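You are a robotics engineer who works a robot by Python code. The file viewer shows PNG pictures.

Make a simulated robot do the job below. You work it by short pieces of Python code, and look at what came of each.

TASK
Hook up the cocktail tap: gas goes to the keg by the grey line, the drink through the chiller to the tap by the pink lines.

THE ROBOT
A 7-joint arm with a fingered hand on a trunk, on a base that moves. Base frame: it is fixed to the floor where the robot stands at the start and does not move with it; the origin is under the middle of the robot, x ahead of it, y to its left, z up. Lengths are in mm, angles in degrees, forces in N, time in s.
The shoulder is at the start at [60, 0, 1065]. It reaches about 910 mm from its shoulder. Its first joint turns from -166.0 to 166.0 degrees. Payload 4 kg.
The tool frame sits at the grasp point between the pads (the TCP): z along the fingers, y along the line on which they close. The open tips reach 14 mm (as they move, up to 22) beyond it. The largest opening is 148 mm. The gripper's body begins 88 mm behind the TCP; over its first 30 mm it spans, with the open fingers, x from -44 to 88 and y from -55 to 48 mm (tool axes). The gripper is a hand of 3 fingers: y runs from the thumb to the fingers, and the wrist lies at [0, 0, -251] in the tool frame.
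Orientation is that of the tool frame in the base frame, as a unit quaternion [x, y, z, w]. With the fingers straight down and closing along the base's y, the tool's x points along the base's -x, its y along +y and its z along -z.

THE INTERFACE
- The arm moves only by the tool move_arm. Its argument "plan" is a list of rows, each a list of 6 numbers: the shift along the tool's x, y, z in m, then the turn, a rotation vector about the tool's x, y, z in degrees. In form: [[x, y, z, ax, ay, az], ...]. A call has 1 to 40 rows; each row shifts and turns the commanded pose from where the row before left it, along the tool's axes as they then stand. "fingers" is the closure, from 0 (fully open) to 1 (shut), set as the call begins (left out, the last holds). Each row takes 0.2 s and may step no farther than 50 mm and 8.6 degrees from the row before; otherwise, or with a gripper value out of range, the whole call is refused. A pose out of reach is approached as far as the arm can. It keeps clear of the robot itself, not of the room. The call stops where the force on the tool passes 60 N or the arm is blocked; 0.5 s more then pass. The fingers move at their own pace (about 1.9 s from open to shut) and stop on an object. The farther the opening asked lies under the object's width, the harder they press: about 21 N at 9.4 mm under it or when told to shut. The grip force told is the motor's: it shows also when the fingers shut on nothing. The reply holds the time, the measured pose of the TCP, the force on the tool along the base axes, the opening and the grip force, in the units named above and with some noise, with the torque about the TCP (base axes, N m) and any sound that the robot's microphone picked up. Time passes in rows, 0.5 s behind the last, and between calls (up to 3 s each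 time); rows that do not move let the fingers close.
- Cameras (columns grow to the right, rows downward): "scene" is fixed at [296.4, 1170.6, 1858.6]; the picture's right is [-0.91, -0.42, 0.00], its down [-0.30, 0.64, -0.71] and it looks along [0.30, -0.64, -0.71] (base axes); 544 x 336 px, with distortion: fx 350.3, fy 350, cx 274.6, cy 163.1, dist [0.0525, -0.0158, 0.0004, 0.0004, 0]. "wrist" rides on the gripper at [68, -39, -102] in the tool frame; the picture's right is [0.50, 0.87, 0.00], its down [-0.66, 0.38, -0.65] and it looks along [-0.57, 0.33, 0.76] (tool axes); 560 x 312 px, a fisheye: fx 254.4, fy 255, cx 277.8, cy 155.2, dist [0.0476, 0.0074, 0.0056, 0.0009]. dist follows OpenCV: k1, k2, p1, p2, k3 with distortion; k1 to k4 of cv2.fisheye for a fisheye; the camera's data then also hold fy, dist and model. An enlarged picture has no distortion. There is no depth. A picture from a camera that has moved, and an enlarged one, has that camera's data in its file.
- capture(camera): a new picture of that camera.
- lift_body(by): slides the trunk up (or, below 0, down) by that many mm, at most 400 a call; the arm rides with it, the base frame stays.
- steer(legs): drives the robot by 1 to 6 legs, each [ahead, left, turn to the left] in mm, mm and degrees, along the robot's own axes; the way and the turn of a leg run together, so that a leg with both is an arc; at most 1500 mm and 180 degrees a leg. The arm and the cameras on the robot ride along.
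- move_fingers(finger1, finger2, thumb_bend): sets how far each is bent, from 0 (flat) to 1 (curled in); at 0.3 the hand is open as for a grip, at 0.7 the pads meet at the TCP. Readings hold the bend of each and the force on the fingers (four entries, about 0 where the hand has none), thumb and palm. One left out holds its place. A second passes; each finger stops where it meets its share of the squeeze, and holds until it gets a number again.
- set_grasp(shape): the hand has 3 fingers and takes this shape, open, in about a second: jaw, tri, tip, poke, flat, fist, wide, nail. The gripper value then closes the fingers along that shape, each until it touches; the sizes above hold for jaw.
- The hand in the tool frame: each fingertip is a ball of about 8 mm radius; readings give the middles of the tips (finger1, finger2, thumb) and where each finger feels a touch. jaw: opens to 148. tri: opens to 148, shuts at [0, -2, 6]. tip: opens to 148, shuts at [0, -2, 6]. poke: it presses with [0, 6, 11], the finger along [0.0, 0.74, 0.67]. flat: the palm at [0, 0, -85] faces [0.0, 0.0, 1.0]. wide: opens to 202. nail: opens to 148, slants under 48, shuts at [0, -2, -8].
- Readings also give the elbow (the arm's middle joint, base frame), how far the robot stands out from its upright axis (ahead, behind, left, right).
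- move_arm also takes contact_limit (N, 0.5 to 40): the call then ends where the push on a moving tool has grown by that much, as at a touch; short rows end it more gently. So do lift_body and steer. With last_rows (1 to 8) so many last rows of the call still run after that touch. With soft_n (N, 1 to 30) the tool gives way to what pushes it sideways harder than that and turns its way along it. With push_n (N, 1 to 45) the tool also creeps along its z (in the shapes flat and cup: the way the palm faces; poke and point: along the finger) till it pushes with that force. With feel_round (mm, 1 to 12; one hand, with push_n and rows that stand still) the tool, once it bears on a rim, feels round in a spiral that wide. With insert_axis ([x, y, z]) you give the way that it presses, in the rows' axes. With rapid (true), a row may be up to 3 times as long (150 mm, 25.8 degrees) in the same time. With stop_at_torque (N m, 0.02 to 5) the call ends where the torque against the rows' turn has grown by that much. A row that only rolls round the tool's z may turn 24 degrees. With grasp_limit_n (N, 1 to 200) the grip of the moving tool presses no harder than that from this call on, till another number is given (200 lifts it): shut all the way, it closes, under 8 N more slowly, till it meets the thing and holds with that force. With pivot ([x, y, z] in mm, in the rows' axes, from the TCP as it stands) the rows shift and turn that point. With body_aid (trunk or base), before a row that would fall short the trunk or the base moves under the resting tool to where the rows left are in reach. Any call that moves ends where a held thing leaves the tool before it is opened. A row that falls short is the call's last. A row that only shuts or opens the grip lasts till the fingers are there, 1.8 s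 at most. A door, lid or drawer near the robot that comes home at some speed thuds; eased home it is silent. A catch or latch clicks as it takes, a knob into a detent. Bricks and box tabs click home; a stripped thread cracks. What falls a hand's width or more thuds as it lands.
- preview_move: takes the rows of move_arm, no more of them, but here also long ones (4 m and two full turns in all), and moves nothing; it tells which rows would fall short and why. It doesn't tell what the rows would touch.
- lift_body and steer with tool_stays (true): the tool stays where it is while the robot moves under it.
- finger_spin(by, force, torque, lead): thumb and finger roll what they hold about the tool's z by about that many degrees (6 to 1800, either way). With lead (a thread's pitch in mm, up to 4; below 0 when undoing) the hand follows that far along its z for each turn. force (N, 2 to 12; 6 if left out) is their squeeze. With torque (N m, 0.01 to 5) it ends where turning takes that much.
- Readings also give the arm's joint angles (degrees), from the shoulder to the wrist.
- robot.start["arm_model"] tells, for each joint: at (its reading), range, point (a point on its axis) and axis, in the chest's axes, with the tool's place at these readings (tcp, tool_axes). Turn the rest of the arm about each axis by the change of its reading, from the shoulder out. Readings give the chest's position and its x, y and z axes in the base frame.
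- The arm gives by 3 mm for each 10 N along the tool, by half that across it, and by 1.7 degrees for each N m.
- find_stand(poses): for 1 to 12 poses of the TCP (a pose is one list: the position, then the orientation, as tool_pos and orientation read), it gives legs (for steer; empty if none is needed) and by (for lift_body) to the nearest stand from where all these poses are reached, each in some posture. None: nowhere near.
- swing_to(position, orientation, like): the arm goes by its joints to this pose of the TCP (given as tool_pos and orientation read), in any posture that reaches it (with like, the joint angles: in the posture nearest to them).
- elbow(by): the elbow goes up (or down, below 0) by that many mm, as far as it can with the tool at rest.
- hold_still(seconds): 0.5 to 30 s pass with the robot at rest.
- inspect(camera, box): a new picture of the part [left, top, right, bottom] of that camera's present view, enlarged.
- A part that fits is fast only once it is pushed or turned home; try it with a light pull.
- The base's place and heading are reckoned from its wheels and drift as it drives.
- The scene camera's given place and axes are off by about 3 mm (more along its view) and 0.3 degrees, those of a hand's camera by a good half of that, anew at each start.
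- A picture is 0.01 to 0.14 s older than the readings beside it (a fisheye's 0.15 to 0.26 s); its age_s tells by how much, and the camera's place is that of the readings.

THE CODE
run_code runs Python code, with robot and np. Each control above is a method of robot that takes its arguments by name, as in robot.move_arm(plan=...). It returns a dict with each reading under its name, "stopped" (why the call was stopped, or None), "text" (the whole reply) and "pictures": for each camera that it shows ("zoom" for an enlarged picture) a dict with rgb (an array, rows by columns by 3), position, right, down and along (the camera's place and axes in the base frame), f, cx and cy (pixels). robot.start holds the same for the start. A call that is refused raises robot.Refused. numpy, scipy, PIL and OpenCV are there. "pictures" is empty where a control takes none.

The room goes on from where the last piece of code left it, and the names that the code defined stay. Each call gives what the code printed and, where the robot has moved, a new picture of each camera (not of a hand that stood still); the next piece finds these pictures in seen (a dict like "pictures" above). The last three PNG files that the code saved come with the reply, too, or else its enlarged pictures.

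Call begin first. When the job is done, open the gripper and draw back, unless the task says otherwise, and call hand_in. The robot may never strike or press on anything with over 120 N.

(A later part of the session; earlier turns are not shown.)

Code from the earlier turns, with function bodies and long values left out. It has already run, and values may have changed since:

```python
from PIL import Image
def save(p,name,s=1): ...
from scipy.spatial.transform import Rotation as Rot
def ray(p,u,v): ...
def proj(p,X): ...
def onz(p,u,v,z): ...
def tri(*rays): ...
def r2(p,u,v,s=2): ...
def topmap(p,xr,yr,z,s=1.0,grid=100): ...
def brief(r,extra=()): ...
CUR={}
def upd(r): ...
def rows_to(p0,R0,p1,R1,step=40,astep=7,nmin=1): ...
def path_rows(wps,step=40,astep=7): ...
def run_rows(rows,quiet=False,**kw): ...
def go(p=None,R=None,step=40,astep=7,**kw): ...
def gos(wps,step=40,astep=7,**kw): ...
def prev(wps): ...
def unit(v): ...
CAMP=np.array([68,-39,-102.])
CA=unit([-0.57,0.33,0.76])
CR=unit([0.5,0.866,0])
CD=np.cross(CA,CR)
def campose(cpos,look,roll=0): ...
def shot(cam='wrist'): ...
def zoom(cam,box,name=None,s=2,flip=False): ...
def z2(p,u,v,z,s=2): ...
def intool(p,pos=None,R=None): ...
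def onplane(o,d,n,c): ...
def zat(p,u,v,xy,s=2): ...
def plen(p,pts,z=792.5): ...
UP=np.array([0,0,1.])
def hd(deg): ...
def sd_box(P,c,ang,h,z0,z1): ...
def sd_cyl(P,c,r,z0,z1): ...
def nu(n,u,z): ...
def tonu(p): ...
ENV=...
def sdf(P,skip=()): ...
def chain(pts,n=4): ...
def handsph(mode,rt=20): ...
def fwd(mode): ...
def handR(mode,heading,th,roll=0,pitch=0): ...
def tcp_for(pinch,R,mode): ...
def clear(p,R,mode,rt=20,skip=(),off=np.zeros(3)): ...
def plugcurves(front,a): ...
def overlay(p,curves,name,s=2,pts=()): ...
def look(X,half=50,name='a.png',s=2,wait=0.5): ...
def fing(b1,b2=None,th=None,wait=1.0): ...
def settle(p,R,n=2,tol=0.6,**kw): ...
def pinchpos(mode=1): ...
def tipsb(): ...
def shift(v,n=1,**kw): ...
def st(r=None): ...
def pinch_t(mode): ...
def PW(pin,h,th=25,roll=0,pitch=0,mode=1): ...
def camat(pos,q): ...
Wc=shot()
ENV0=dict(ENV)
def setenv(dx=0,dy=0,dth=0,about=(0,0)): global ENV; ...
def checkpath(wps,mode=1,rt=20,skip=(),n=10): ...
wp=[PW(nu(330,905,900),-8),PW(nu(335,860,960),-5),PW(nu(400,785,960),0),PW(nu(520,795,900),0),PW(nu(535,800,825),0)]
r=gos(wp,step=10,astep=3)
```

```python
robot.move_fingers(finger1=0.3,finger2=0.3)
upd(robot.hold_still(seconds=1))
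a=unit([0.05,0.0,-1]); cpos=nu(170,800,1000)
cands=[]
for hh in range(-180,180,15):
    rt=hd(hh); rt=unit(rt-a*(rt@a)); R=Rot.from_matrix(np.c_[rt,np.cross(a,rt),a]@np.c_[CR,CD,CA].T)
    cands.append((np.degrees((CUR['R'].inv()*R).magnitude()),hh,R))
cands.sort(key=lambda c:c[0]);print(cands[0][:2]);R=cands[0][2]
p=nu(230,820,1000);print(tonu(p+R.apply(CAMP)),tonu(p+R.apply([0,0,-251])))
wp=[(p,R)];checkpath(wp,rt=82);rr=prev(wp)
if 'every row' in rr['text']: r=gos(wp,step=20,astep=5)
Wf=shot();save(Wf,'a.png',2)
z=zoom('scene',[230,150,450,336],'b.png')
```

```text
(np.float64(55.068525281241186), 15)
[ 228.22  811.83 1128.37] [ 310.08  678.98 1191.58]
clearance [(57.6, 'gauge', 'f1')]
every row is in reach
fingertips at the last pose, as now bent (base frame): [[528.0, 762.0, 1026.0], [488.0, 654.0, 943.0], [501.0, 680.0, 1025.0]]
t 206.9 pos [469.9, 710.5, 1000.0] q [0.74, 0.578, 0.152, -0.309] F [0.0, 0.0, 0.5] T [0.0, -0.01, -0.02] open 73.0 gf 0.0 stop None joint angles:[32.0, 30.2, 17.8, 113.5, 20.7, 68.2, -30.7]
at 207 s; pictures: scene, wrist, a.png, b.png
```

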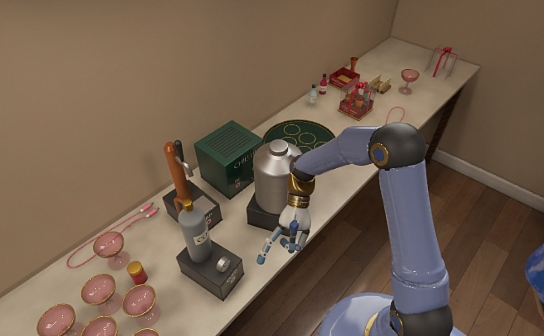

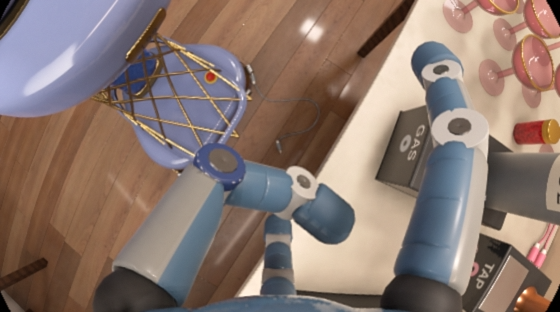

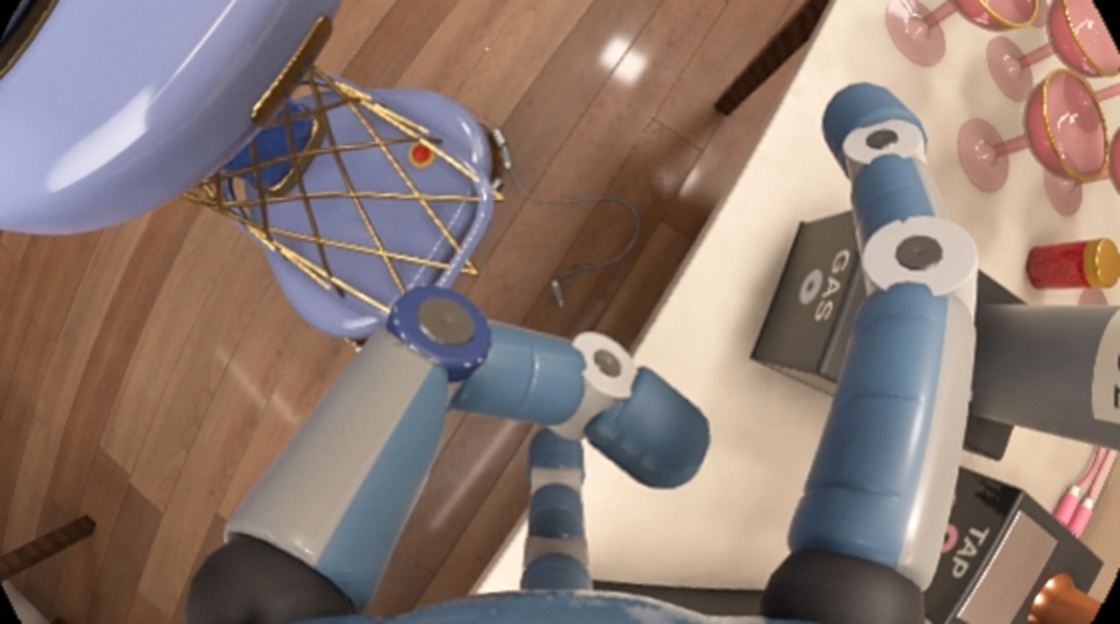

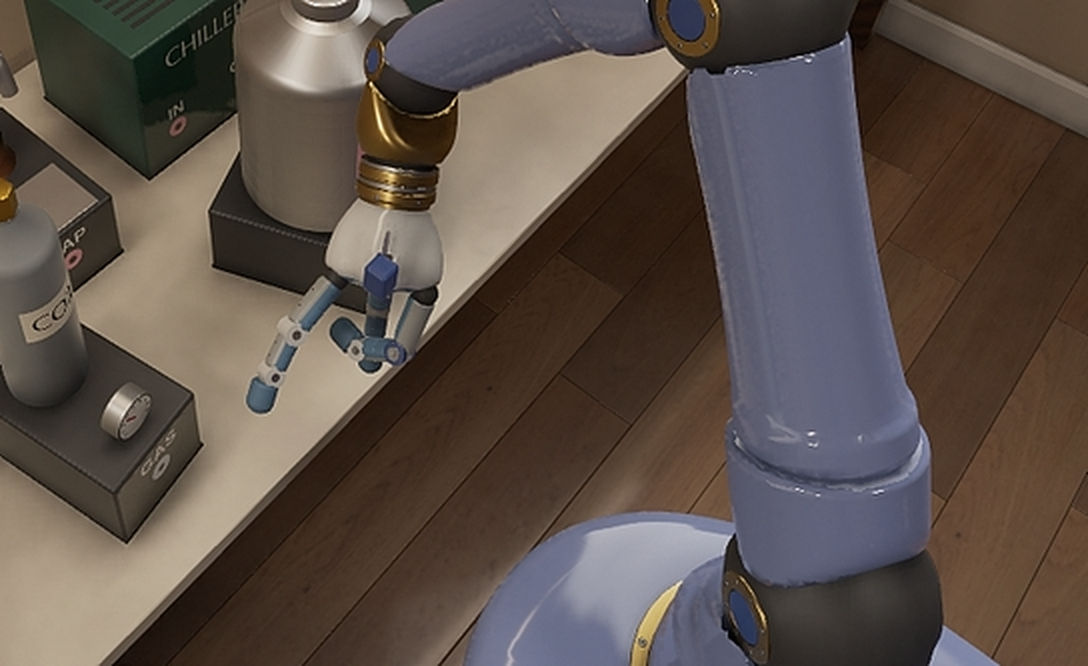

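```python
zf=zoom('wrist',[225,50,335,160],'a.png')
for n,uv in [('plug1',(558,292)),('loop',(638,225)),('end2',(512,172)),('leg',(722,108)),('leg behind',(90,525)),('wheel',(503,150))]:
    print(n,tonu(z2(Wf,*uv,5)))
x,y,h=CUR['r']['robot x, y, heading'];print(tonu([x,y,0]),h)
```

```text
plug1 [260.5  865.31   5.  ]
loop [ 330.27 1091.01    5.  ]
end2 [  27.16 1036.05    5.  ]
leg [ 351.73 1457.27    5.  ]
leg behind [-537.25 -449.86    5.  ]
wheel [ -18.74 1068.24    5.  ]
[-154.39  798.84    0.  ] -17.6
at 207 s; pictures: a.png
```

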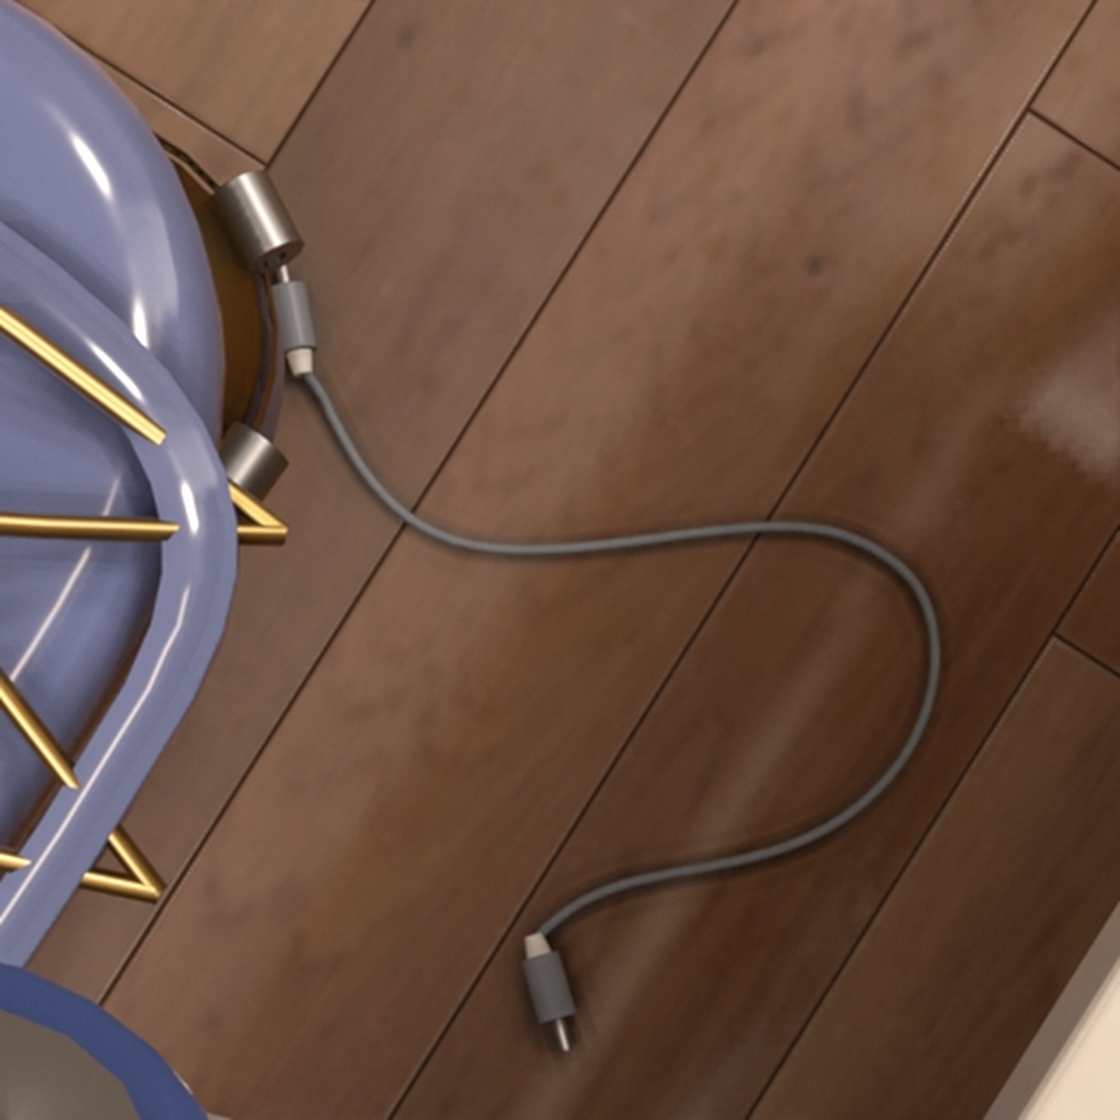

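```python
A=z2(zf,538,940,9);B=z2(zf,566,1048,9);print(A,B,np.degrees(np.arctan2(*(B-A)[[1,0]])),np.linalg.norm(B-A))
Image.fromarray(topmap(Wf,(-1200,900),(-800,1800),0,.35,200)).save('a.png')
```

```text
[503.56 761.7    9.  ] [528.99 716.94   9.  ] -60.40013757576695 51.473553410880704
at 207 s; pictures: a.png
```

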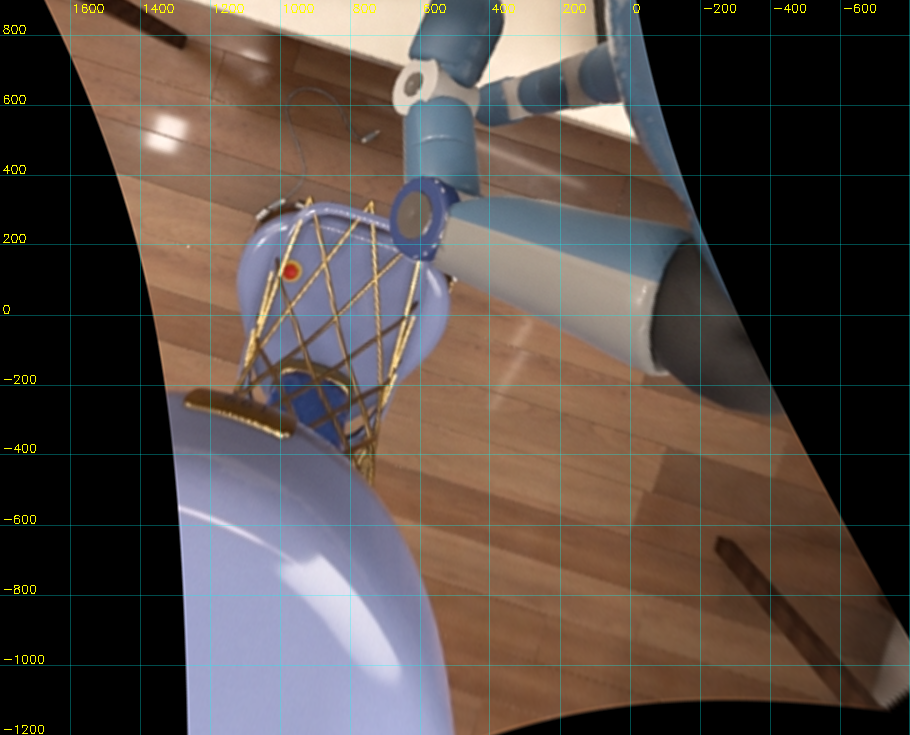

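```python
r=upd(robot.steer(legs=[[-200,0,0]])); brief(r,['robot x, y, heading']); print(tonu(CUR['p']))
wp=[PW(nu(150,850,900),-30)];rr=prev(wp)
r=gos(wp,step=25,astep=6)
r=upd(robot.lift_body(by=-380)); brief(r,['trunk travel left (down, up)','elbow'])
r=upd(robot.lift_body(by=-170)); brief(r,['trunk travel left (down, up)','elbow'])
wp=[PW([500,745,130],-60)];rr=prev(wp)
if 'every row' in rr['text']: r=gos(wp,step=20,astep=5); print(tonu(r['elbow']))
F1=look([514,743,9],45)
```

```text
t 209.2 pos [280.1, 769.4, 1000.5] q [0.74, 0.578, 0.151, -0.309] F [-0.5, -0.2, 0.2] T [-0.06, -0.02, 0.01] open 73.3 gf 0.0 stop None robot x, y, heading:[-91.6, 870.6, -17.3]
[  31.49  818.19 1000.5 ]
every row is in reach
fingertips at the last pose, as now bent (base frame): [[465.0, 810.0, 918.0], [395.0, 687.0, 918.0], [400.0, 766.0, 957.0]]
t 211.9 pos [396.9, 768.8, 905.8] q [0.845, 0.488, 0.108, 0.187] F [0.7, 0.1, -0.1] T [0.01, 0.02, -0.03] open 72.8 gf 0.2 stop None joint angles:[-30.7, 30.7, -20.6, 131.6, 15.5, -3.3, 11.7]
t 217.0 pos [395.8, 768.5, 524.6] q [0.845, 0.488, 0.108, 0.187] F [0.2, 0.4, 0.4] T [0.0, 0.04, 0.0] open 72.8 gf 0.1 stop None trunk travel left (down, up):[-205.0, 385.0] elbow:[167.7, 885.0, 1044.5]
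t 219.7 pos [396.9, 768.3, 355.7] q [0.845, 0.488, 0.108, 0.187] F [-0.5, -0.5, -0.1] T [0.02, 0.0, 0.0] open 73.1 gf 0.0 stop None trunk travel left (down, up):[-35.0, 555.0] elbow:[168.2, 885.6, 873.3]
every row is in reach
fingertips at the last pose, as now bent (base frame): [[576.0, 754.0, 149.0], [453.0, 683.0, 149.0], [497.0, 748.0, 188.0]]
t 222.9 pos [495.8, 751.7, 135.9] q [0.943, 0.253, 0.058, 0.209] F [0.2, -0.2, 0.2] T [-0.05, 0.0, -0.02] open 71.9 gf 0.0 stop None joint angles:[-40.4, 81.1, -32.4, 86.8, 42.4, 11.2, 37.3]
[ -20.55 1004.82  622.  ]
at 223 s; pictures: scene, wrist, a.png
```

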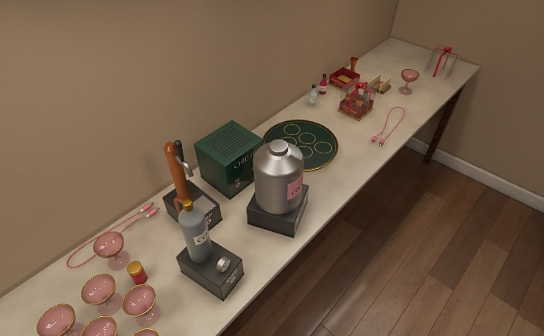

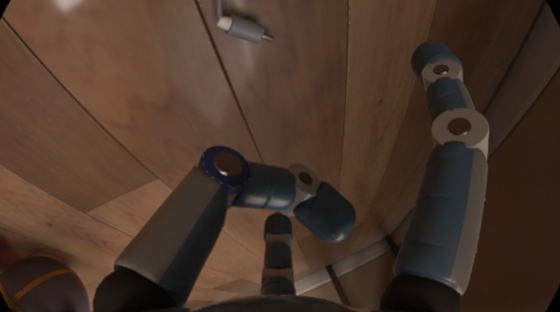

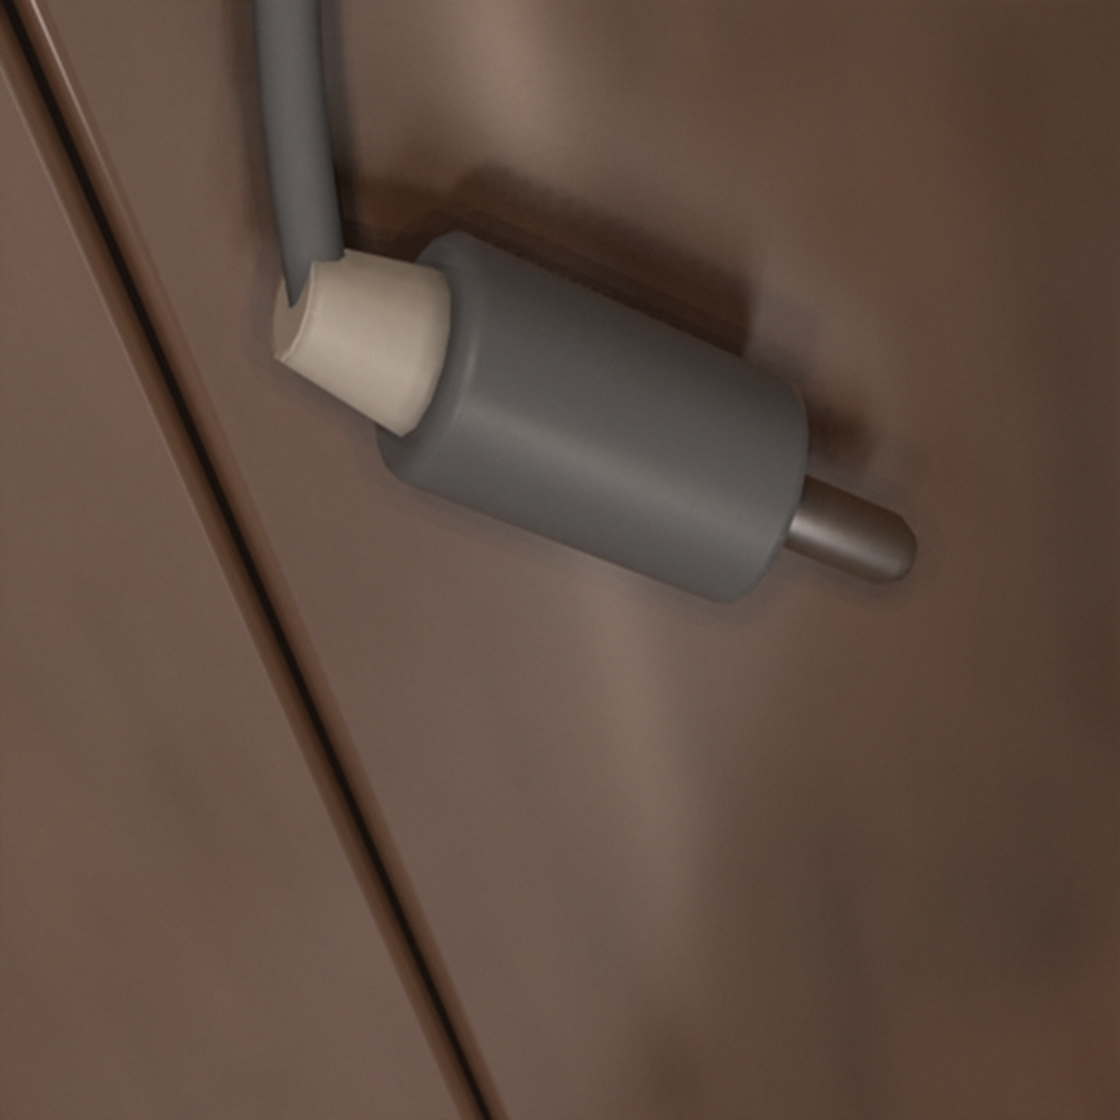

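```python
def plugpose(p,rear,front,tip,z):
    P=[z2(p,*uv,z) for uv in (rear,front,tip)]; a=unit(P[2]-P[0]); h=np.degrees(np.arctan2(a[1],a[0]))
    print('plug',P,'heading %.1f'%h,'len %.1f %.1f'%(np.linalg.norm(P[1]-P[0]),np.linalg.norm(P[2]-P[1])))
    return (P[0]+P[1])/2+a*15,h
def open_t(mode=1): return fwd(mode)*9.8+np.array([0,0,5.8])
def straddle(front,h,s=15,th=25,b=0.60,side=0,roll=0,hover=28):
    fing(b,wait=0.6)
    R=handR(1,h,th,roll); pin=front-hd(h)*s+np.cross(UP,hd(h))*side
    p=pin-R.apply(open_t())
    go(p+[0,0,hover],R,step=15,astep=5); settle(p+[0,0,hover],R,n=1)
    return p,R
def touchdown(p,R,depth=5):
    r=go(p-[0,0,depth],R,step=3,contact_limit=2.5); print('touch',r.get('touch'),'tips',tipsb()[:2]); return r
FR,H=plugpose(F1,(425,356),(758,493),(905,555),9)
p,R=straddle(FR,H)
F2=look(FR-hd(H)*12,55)
```

```text
plug [array([506.17, 754.83,   9.  ]), array([522.11, 729.21,   9.  ]), array([530.06, 716.2 ,   9.  ])] heading -58.3 len 30.2 15.2
bend [0.6, 0.6, 1.0] tips [[22.7, 12.5, 6.1], [-23.0, 13.3, 5.8], [-0.3, 28.1, -38.7]] ff [0.1, 0.0, 0.0, 0.1, 0.1, 0.0] F [0.0, -0.06, -0.02]
t 227.1 pos [506.8, 751.1, 38.4] q [0.94, 0.265, 0.058, 0.208] F [-0.1, 0.2, 0.3] T [0.0, -0.02, 0.0] open 37.0 gf 0.1 stop None joint angles:[-38.6, 98.4, -34.5, 68.0, 43.5, 13.5, 43.3]
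at 229 s; pictures: scene, wrist, a.png
```

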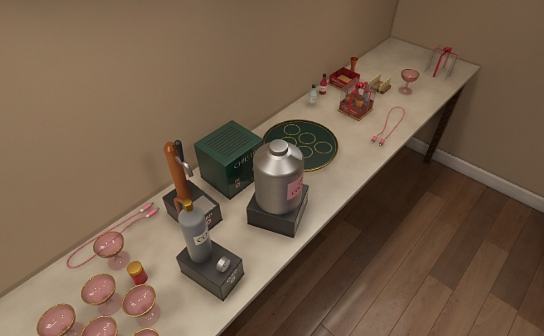

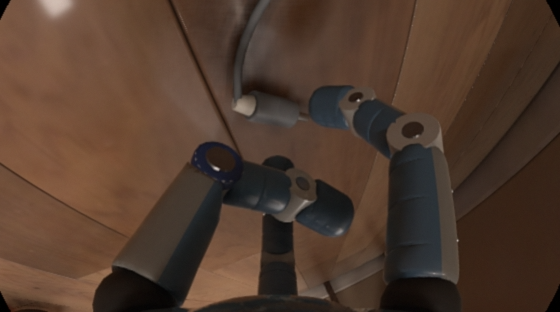

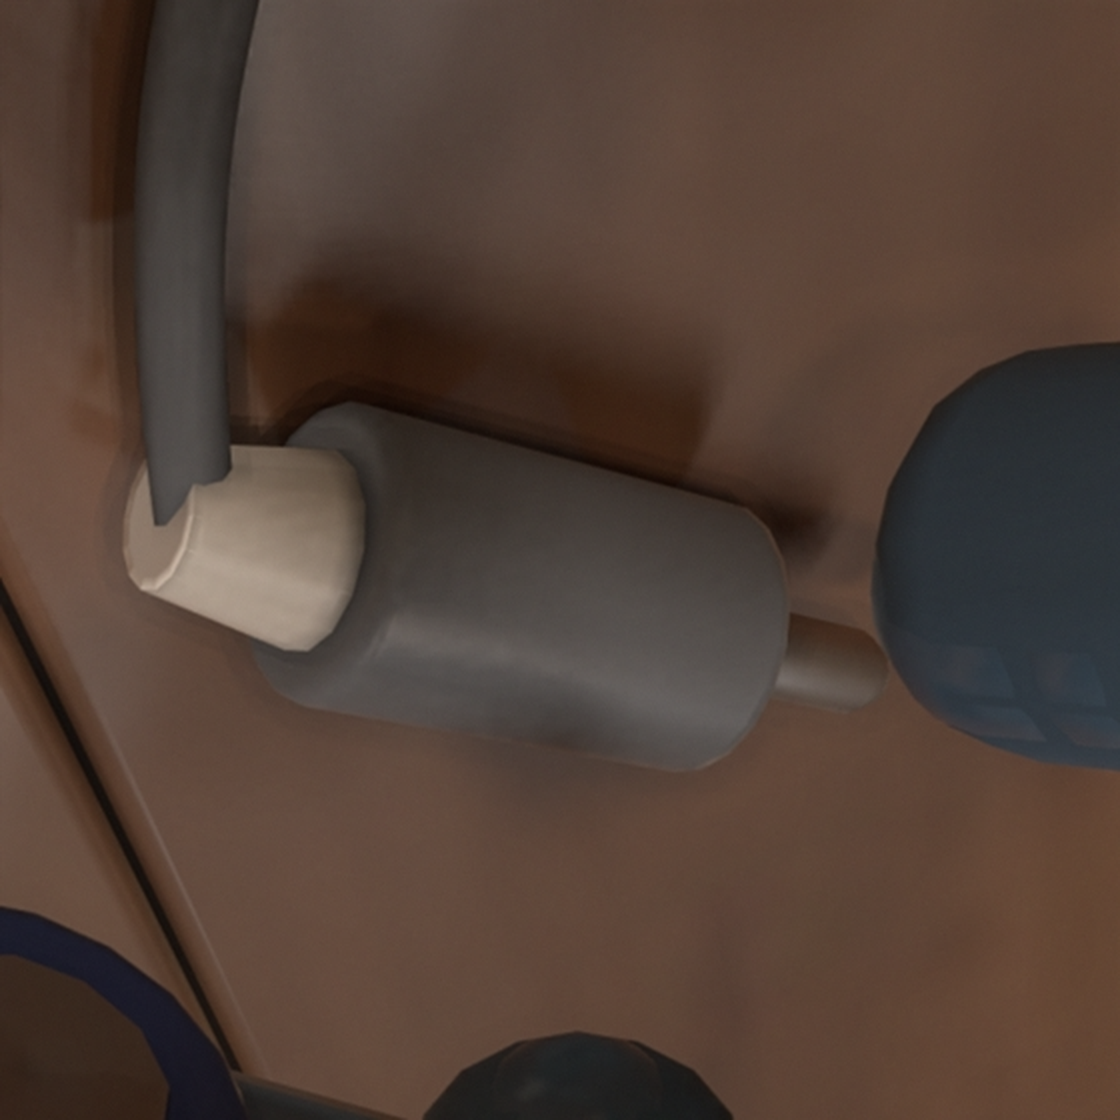

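```python
FR2,H2_=plugpose(F2,(320,555),(722,640),(875,675),9)
FR=(FR+FR2)/2;H=(H+H2_)/2
R=handR(1,H,25);p=FR-hd(H)*15-R.apply(open_t())
go(p+[0,0,16],R,quiet=True)
touchdown(p,R)
robot.move_fingers(finger1=0.70,finger2=0.70); st()
shift([0,0,12],4); st()
for b in (0.77,0.82):
    robot.move_fingers(finger1=b,finger2=b); st()
F3=look(pinchpos(),50)
```

```text
plug [array([504.84, 753.8 ,   9.  ]), array([521.84, 726.82,   9.  ]), array([529.48, 714.3 ,   9.  ])] heading -58.0 len 31.9 14.7
t 231.1 pos [506.8, 751.3, 10.3] q [0.938, 0.27, 0.06, 0.208] F [-0.1, 0.0, 2.3] T [-0.01, -0.07, 0.03] open 37.4 gf 1.3 stop stopped in row 7: the force on the tool changed by as much as was asked; the commanded pose now lies on the row's line, as far along as the tool got joint angles:[-37.8, 104.0, -36.2, 61.3, 43.6, 14.6, 46.0]
touch [[23.2, 8.5, 15.0], None, None] tips [[533.42 751.59  10.06]
 [495.03 726.79  10.66]]
pos [507.0, 750.3, 13.9] bend [0.64, 0.61, 1.0] tips [[15.9, 8.9, 7.4], [-18.3, 11.3, 9.6], [-0.3, 28.1, -38.7]] ff [0.1, 12.8, 0.0, 0.1, 0.0, 0.0] touch [None, [-21.1, 7.1, 20.0], None] F [-5.07, -0.76, 13.11] T [-0.3, 0.19, -0.13]
t 234.2 pos [508.1, 751.0, 21.8] q [0.938, 0.269, 0.061, 0.21] F [0.5, -0.7, 0.1] T [0.0, -0.02, 0.0] open 39.0 gf 2.4 stop None joint angles:[-38.1, 101.8, -35.4, 64.2, 43.4, 13.7, 44.9]
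pos [508.1, 751.1, 21.7] bend [0.64, 0.64, 0.99] tips [[17.1, 7.0, 9.9], [-13.2, 7.3, 11.9], [-0.3, 28.1, -38.7]] ff [2.5, 2.6, 0.0, 0.0, 0.0, 0.0] touch [[10.1, 6.7, 10.0], [-7.1, 7.0, 13.1], None] F [0.33, -0.24, -0.35] T [-0.04, 0.02, 0.02]
pos [508.1, 751.1, 21.6] bend [0.66, 0.64, 1.0] tips [[12.3, 6.5, 8.2], [-16.1, 5.2, 11.5], [-0.3, 28.1, -38.7]] ff [3.9, 4.2, 0.0, 0.1, 0.0, 0.0] touch [[8.3, 4.5, 9.0], [-10.7, 5.2, 10.7], None] F [0.24, -0.34, -0.03] T [0.03, -0.01, -0.01]
pos [508.1, 751.1, 21.6] bend [0.68, 0.63, 1.0] tips [[11.2, 4.0, 7.2], [-17.7, 3.8, 10.0], [-0.3, 28.1, -38.7]] ff [5.7, 5.7, 0.0, 0.0, 0.0, 0.1] touch [[6.0, 4.2, 9.7], [-11.4, 3.2, 11.0], None] F [-0.12, -0.27, -0.27] T [-0.03, -0.02, -0.01]
at 238 s; pictures: scene, wrist, a.png
```

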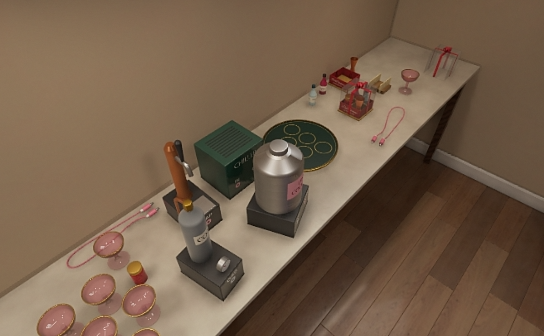

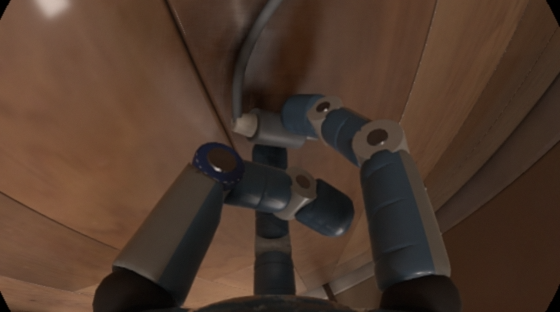

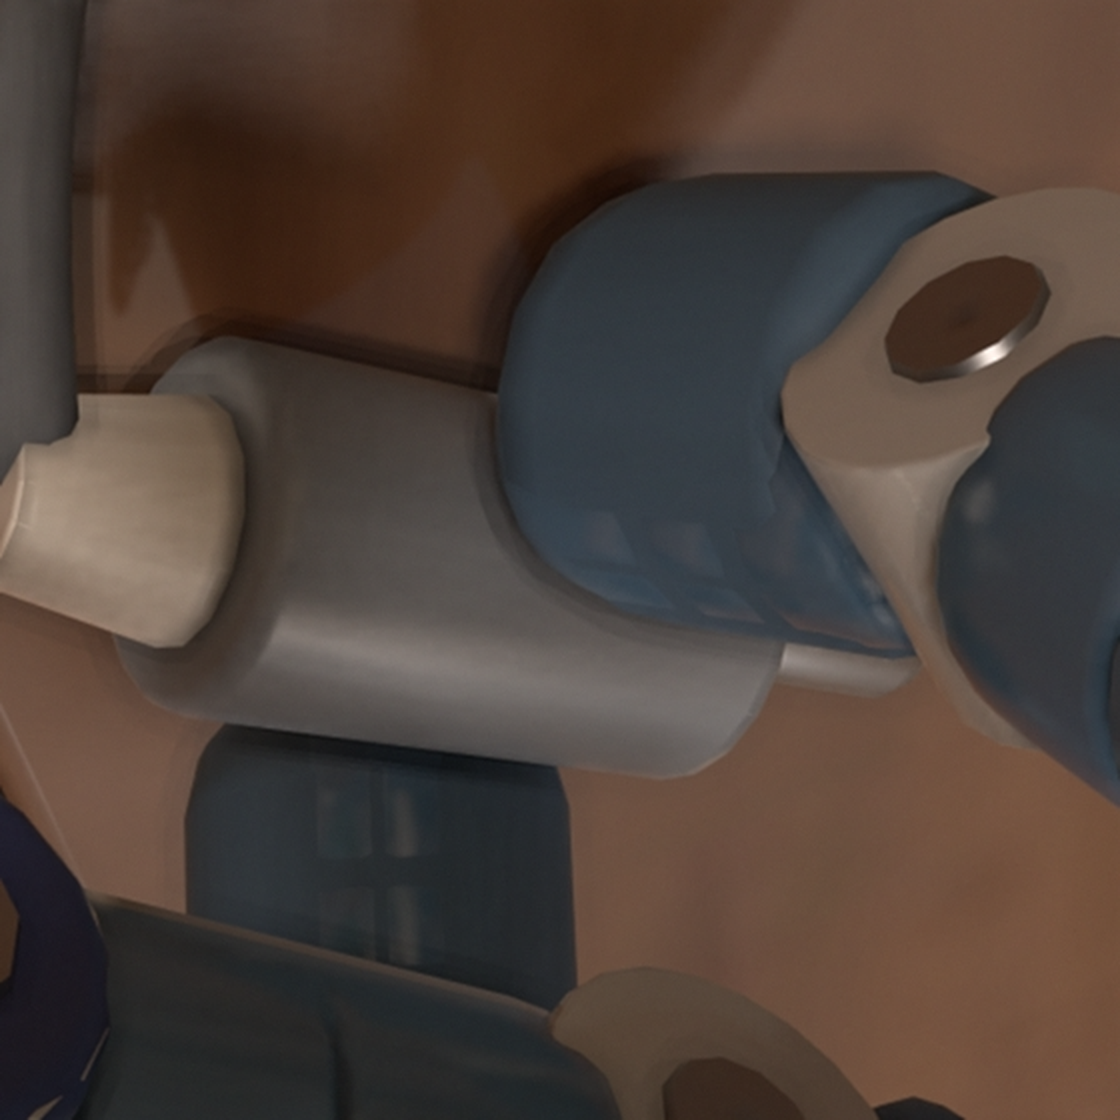

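```python
def inhand(z,rear,front,x0=None):
    t=intool(z,z['tp'],z['tR']); t['position']=(t['position']+np.array([67.7,-38.3,-103]))/2
    if x0 is None:
        tp=np.array(CUR['r']['fingertips']); x0=(tp[0,0]+tp[1,0])/2
    P=[onplane(*r2(t,*uv),[1,0,0],x0) for uv in (rear,front)]; d=unit(P[1]-P[0])
    tp=np.array(CUR['r']['fingertips'])[:2].mean(0); off=tp-P[0]; s=off@d; perp=off-s*d
    print('in hand: rear',P[0],'2nd',P[1],'len %.1f'%np.linalg.norm(P[1]-P[0]),'theta %.1f'%np.degrees(np.arctan2(d[2],d[1])),'pinch %.1f from rear'%s,'tips beyond axis by %.1f'%(perp[2]/max(abs(d[1]),.3)))
    return P[0],d
inhand(F3,(190,525),(725,610))
r=shift([0,0,-12],4,contact_limit=2)
fing(0.60)
F4=look(pinchpos(),55)
```

```text
in hand: rear [ -3.25 -13.2    5.7 ] 2nd [-3.25 18.61 20.72] len 35.2 theta 25.3 pinch 16.7 from rear tips beyond axis by -4.7
t 239.5 pos [509.0, 751.8, 17.9] q [0.938, 0.269, 0.061, 0.21] F [0.1, 0.1, 0.3] T [0.02, 0.01, 0.02] open 37.5 gf 5.8 stop stopped in row 3: the force on the tool changed by as much as was asked; the commanded pose now lies on the row's line, as far along as the tool got joint angles:[-38.2, 102.6, -35.8, 63.3, 43.4, 14.1, 45.6]
bend [0.6, 0.6, 1.0] tips [[23.0, 12.9, 5.6], [-23.3, 13.5, 5.8], [-0.3, 28.1, -38.7]] ff [0.0, 0.0, 0.1, 0.1, 0.0, 0.1] F [0.09, -0.29, 0.21]
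at 242 s; pictures: scene, wrist, a.png
```

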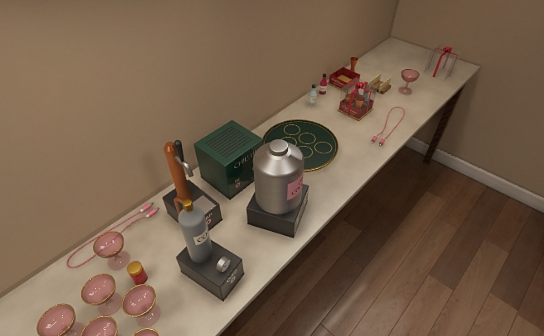

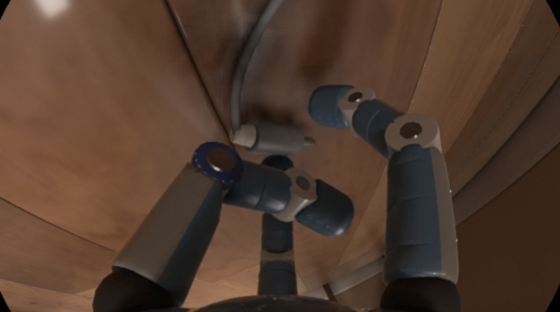

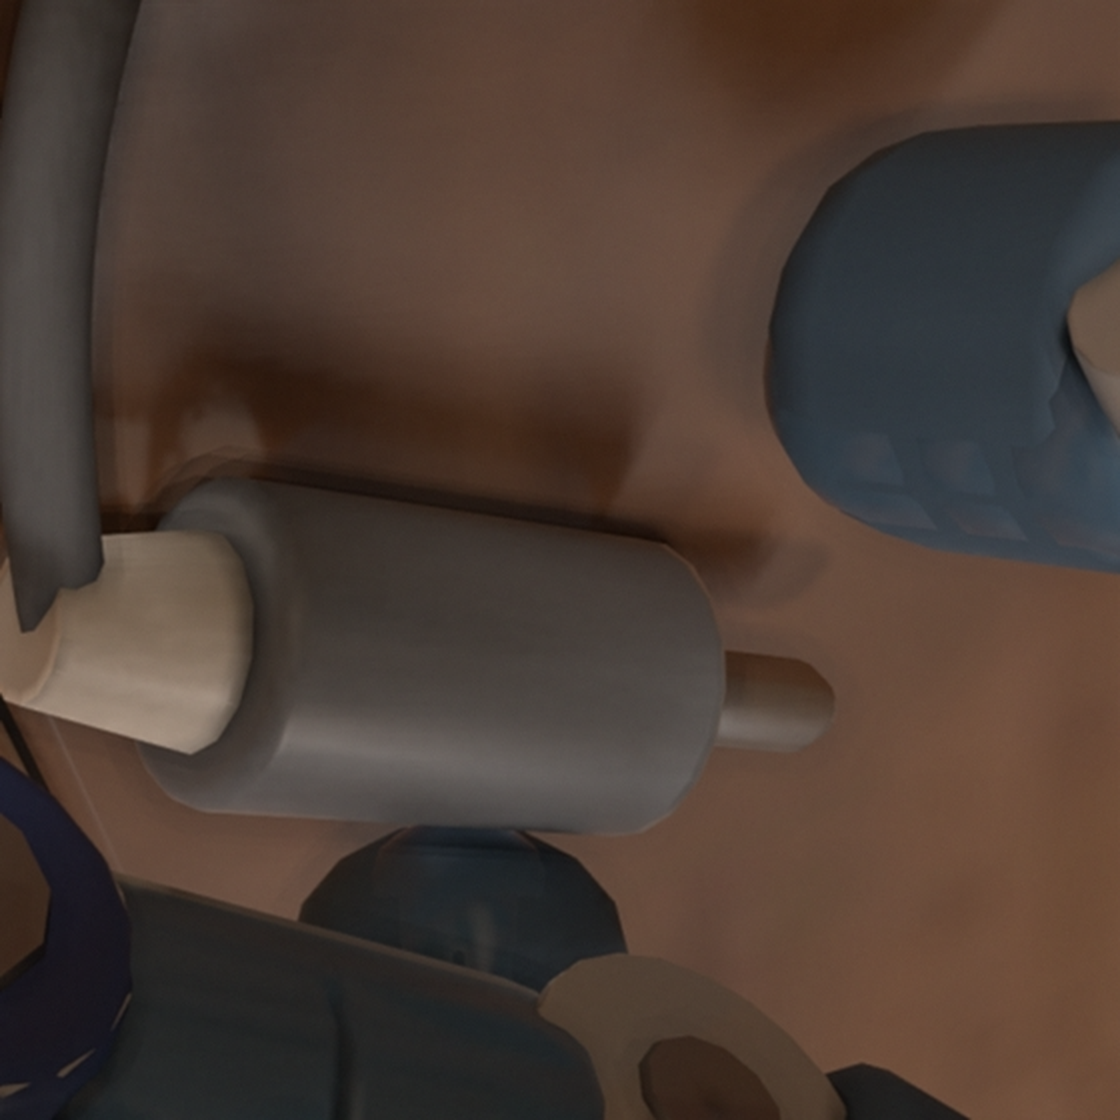

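```python
FR,H=plugpose(F4,(212,646),(655,690),(820,705),9)
R=handR(1,H,25);p=FR-hd(H)*14-R.apply(open_t())
go(p+[0,0,8],R,quiet=True); settle(p+[0,0,8],R,n=2)
touchdown(p,R)
shift([0,0,1.5],quiet=True)
for b in (0.62,0.64,0.66,0.68,0.70):
    robot.move_fingers(finger1=b,finger2=b); st()
```

```text
plug [array([496.19, 753.51,   9.  ]), array([513.89, 727.17,   9.  ]), array([521.88, 715.49,   9.  ])] heading -56.0 len 31.7 14.1
t 246.3 pos [500.0, 750.2, 11.6] q [0.933, 0.286, 0.064, 0.209] F [-0.7, 0.7, -0.3] T [-0.02, 0.04, 0.01] open 36.8 gf 0.0 stop stopped in row 4: the force on the tool changed by as much as was asked; the commanded pose now lies on the row's line, as far along as the tool got joint angles:[-37.1, 102.2, -33.0, 65.0, 42.7, 10.5, 42.2]
touch None tips [[527.03 751.29  12.57]
 [489.61 725.23  11.98]]
pos [499.1, 750.3, 12.7] bend [0.62, 0.62, 1.0] tips [[19.9, 11.3, 5.5], [-21.0, 12.0, 5.7], [-0.3, 28.1, -38.7]] ff [0.1, 0.1, 0.1, 0.1, 0.0, 0.0] touch None F [-0.1, -0.18, 0.44] T [0.03, 0.01, 0.02]
pos [499.1, 750.3, 12.7] bend [0.64, 0.64, 1.0] tips [[17.2, 10.1, 6.6], [-15.9, 9.5, 6.1], [-0.3, 28.1, -38.7]] ff [0.0, 0.1, 0.1, 0.0, 0.1, 0.0] touch None F [-0.01, 0.19, 0.4] T [-0.02, -0.06, -0.03]
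pos [498.8, 749.8, 13.5] bend [0.66, 0.65, 0.99] tips [[13.2, 8.1, 6.2], [-15.8, 8.4, 6.6], [-0.3, 28.1, -38.7]] ff [8.1, 7.2, 0.0, 0.0, 0.0, 0.0] touch [[8.6, 5.9, 7.8], [-9.5, 7.1, 8.3], None] F [0.67, -0.07, 2.7] T [-0.03, -0.02, -0.02]
pos [499.7, 749.7, 14.1] bend [0.65, 0.64, 1.0] tips [[13.5, 7.6, 8.5], [-15.2, 8.7, 8.0], [-0.3, 28.1, -38.7]] ff [11.8, 10.4, 0.0, 0.0, 0.1, 0.0] touch [[9.2, 5.0, 11.0], [-10.1, 7.6, 10.1], None] F [-0.21, 0.59, 7.47] T [-0.04, -0.05, 0.02]
pos [500.7, 750.1, 14.6] bend [0.65, 0.64, 1.0] tips [[14.5, 5.7, 7.5], [-14.8, 7.3, 9.1], [-0.3, 28.1, -38.7]] ff [10.0, 12.3, 0.0, 0.0, 0.0, 0.1] touch [[9.7, 4.7, 11.2], [-11.4, 4.6, 10.2], None] F [0.65, -0.18, 9.59] T [-0.1, -0.07, 0.0]
at 255 s; pictures: scene, wrist
```

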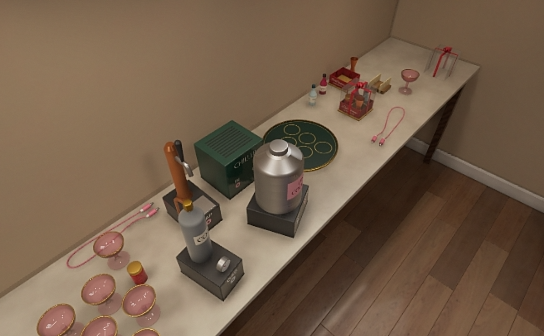

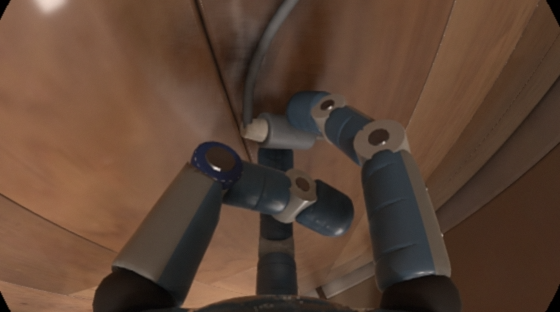

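```python
fing(0.61)
def touchdown2(zs,maxd=8):
    # step down 1 mm at a time until both tips report a touch or 1.5 N
    for i in range(maxd*2):
        r=upd(robot.hold_still(seconds=0.5)); t=r.get('touch') or [None]*3; tz=tipsb()[:2,2]-zs
        if (t[0] and t[1]) or r['mean force'][2]>1.5 or tz.mean()<8.5: break
        shift([0,0,-max(0.7,min(4,tz.mean()-11.5))],quiet=True)
    print('down: tips',tz,'touch',t,'F',r['mean force'],r['finger forces'])
touchdown2(0)
shift([0,0,0.8],quiet=True)
for b in (0.63,0.645,0.66):
    robot.move_fingers(finger1=b,finger2=b); st()
```

```text
bend [0.62, 0.64, 1.0] tips [[18.4, 9.5, 7.9], [-16.1, 7.4, 7.1], [-0.3, 28.1, -38.7]] ff [4.1, 0.7, 0.0, 0.0, 0.1, 0.0] F [-2.64, -1.42, 6.63]
down: tips [10.66 11.69] touch [[21.9, 4.7, 18.0], [-16.4, 3.0, 16.6], None] F [-1.86, -0.74, 7.42] [4.7, 3.6, 0.0, 0.1, 0.0, 0.1]
  !! stopped in row 1: the held thing left the tool; the commanded pose is now the measured one
pos [499.7, 750.2, 13.5] bend [0.63, 0.59, 1.0] tips [[17.8, 10.3, 5.6], [-23.3, 13.6, 9.1], [-0.3, 28.1, -38.7]] ff [0.1, 0.0, 0.0, 0.1, 0.1, 0.0] touch None F [-0.04, -0.3, 0.02] T [-0.01, -0.01, 0.0]
pos [499.6, 750.2, 13.5] bend [0.64, 0.64, 1.0] tips [[17.0, 10.4, 5.3], [-16.6, 10.2, 6.4], [-0.3, 28.1, -38.7]] ff [0.1, 0.0, 0.0, 0.0, 0.0, 0.0] touch None F [0.02, -0.23, 0.02] T [-0.02, -0.01, -0.02]
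pos [499.7, 750.0, 14.3] bend [0.65, 0.66, 1.0] tips [[14.8, 6.5, 6.6], [-13.8, 7.6, 6.4], [-0.3, 28.1, -38.7]] ff [5.6, 6.4, 0.0, 0.0, 0.0, 0.0] touch [[9.9, 8.5, 8.7], [-7.8, 7.2, 7.8], None] F [0.05, -1.81, 2.86] T [-0.02, -0.04, -0.02]
at 264 s; pictures: scene, wrist
```

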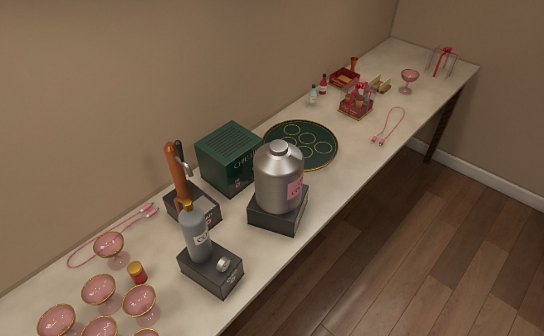

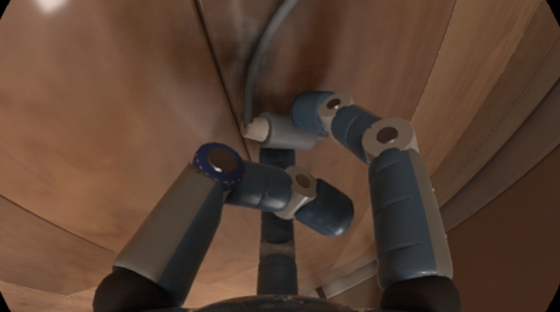

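```python
for b in (0.645,0.625): robot.move_fingers(finger1=b,finger2=b); r=upd(robot.hold_still(seconds=1))
st()
touchdown2(0)
shift([0,0,0.6],quiet=True); st(); print(tipsb()[:2])
for b in (0.64,0.66):
    robot.move_fingers(finger1=b,finger2=b); st(); print(tipsb()[:2,2])
```

```text
pos [500.1, 748.3, 12.0] bend [0.62, 0.62, 1.0] tips [[19.4, 11.3, 5.4], [-19.9, 11.0, 6.4], [-0.3, 28.1, -38.7]] ff [0.0, 0.0, 0.1, 0.0, 0.0, 0.0] touch None F [-0.03, 0.06, 0.26] T [0.02, -0.02, -0.01]
down: tips [10.02  9.79] touch [[20.2, 7.6, 14.6], [-20.9, 7.0, 14.9], None] F [-0.47, 0.24, 2.0] [1.3, 0.7, 0.1, 0.1, 0.0, 0.1]
  !! stopped in row 1: the held thing left the tool; the commanded pose is now the measured one
pos [499.3, 750.2, 10.5] bend [0.62, 0.62, 1.0] tips [[19.7, 11.0, 6.0], [-20.1, 11.3, 7.1], [-0.3, 28.1, -38.7]] ff [0.9, 0.0, 0.0, 0.0, 0.0, 0.0] touch [[20.3, 7.4, 14.6], None, None] F [-0.3, 0.43, 1.25] T [0.04, -0.04, -0.01]
[[522.63 750.85   9.82]
 [490.05 727.98   8.86]]
pos [500.9, 750.7, 12.2] bend [0.63, 0.64, 0.99] tips [[17.5, 10.6, 6.1], [-15.9, 8.7, 7.1], [-0.3, 28.1, -38.7]] ff [0.2, 4.6, 0.1, 0.0, 0.0, 0.1] touch [None, [-17.2, 5.0, 15.4], None] F [-0.34, -0.69, 2.55] T [-0.08, 0.02, 0.01]
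[11.22  9.52]
pos [500.0, 749.8, 12.2] bend [0.65, 0.65, 1.0] tips [[14.6, 8.9, 6.0], [-14.5, 8.6, 5.6], [-0.3, 28.1, -38.7]] ff [9.9, 10.8, 0.0, 0.1, 0.0, 0.0] touch [[10.9, 8.3, 8.2], [-9.8, 6.8, 8.6], None] F [-1.6, -1.18, 3.58] T [-0.04, -0.02, 0.02]
[10.59 10.83]
at 278 s; pictures: scene, wrist
```

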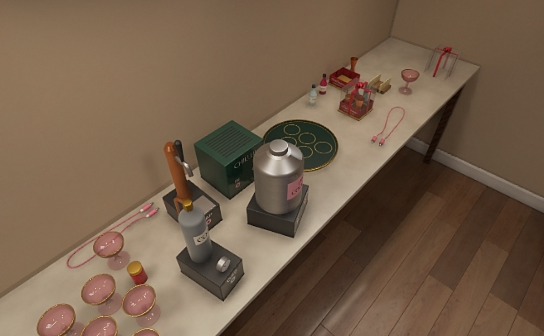

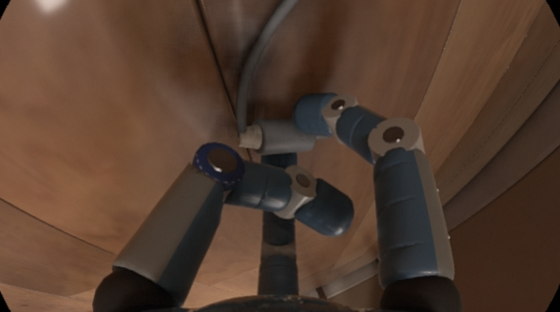

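```python
shift([0,0,15],5); st()
F5=look(pinchpos(),55)
```

```text
t 279.9 pos [499.4, 751.7, 24.7] q [0.933, 0.285, 0.064, 0.209] F [0.3, -0.6, -1.0] T [0.02, 0.01, 0.01] open 38.4 gf 0.1 stop stopped in row 5: the held thing left the tool; the commanded pose is now the measured one joint angles:[-37.1, 99.1, -31.7, 68.5, 42.1, 9.4, 40.8]
  !! stopped in row 5: the held thing left the tool; the commanded pose is now the measured one
pos [499.4, 751.7, 24.7] bend [0.66, 0.66, 1.0] tips [[14.5, 8.2, 5.8], [-14.7, 7.7, 6.4], [-0.1, 27.5, -38.9]] ff [0.1, 0.1, 0.0, 0.1, 0.0, 0.0] touch None F [0.01, -0.03, 0.44] T [-0.03, 0.0, -0.05]
at 281 s; pictures: scene, wrist, a.png
```

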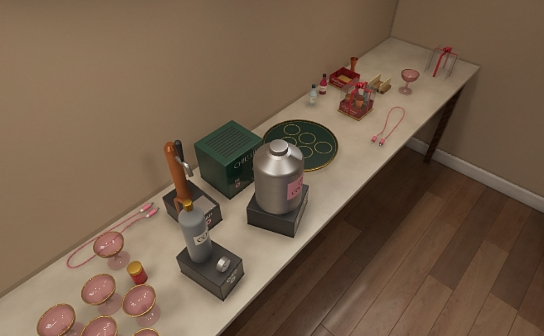

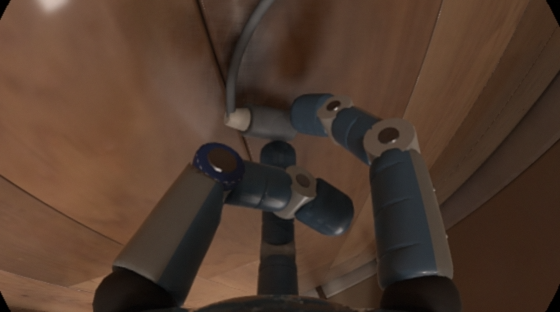

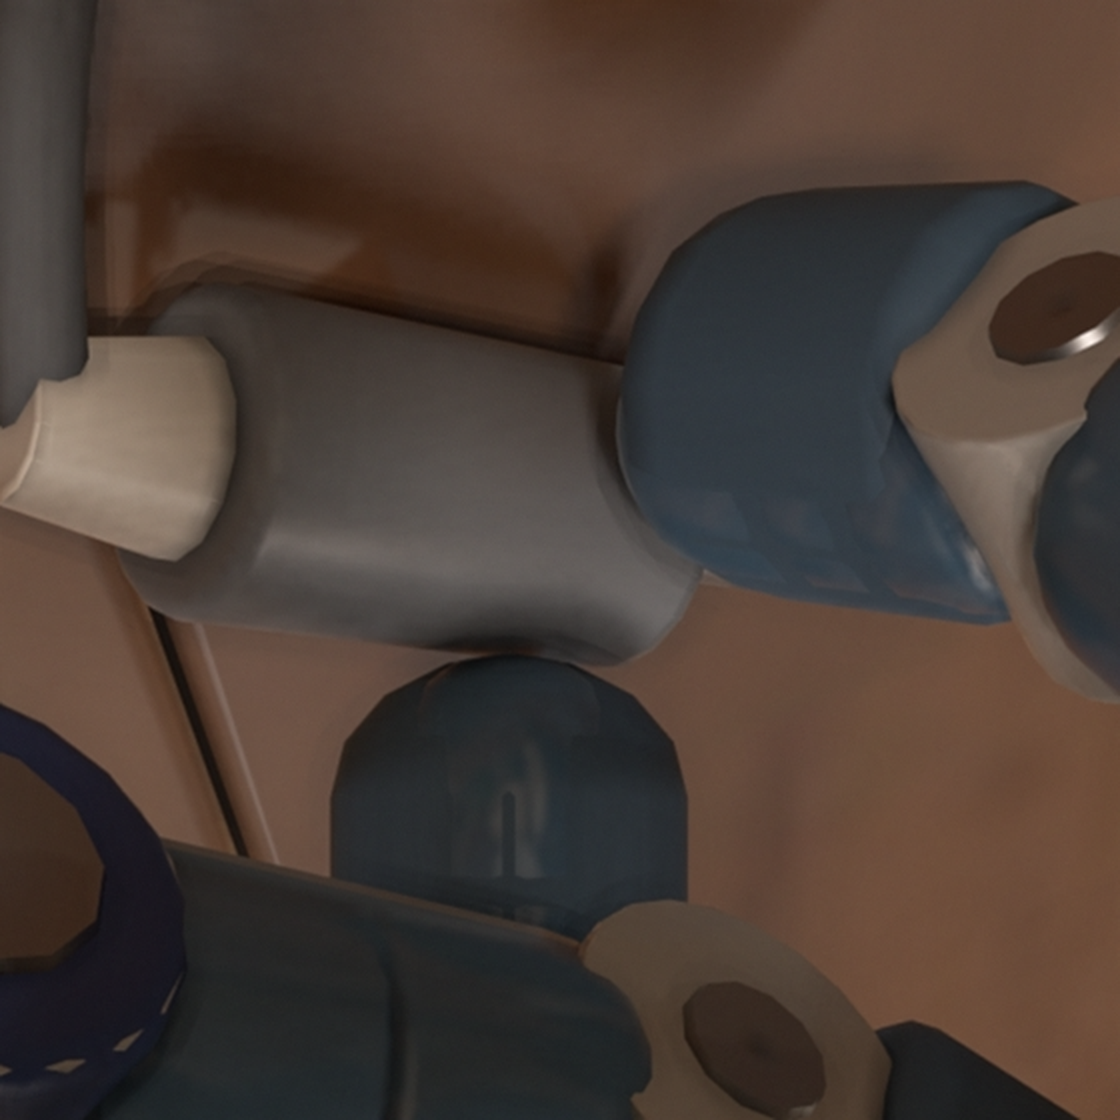

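```python
shift([0,0,18],3,quiet=True); fing(0.60)
F6=look(pinchpos()-[0,0,30]-hd(H)*5,55)
```

```text
bend [0.6, 0.6, 1.0] tips [[23.0, 13.0, 6.3], [-23.9, 13.1, 5.3], [-0.3, 27.4, -38.1]] ff [0.1, 0.0, 0.0, 0.0, 0.0, 0.0] F [-0.1, -0.13, -0.16]
at 284 s; pictures: scene, wrist, a.png
```

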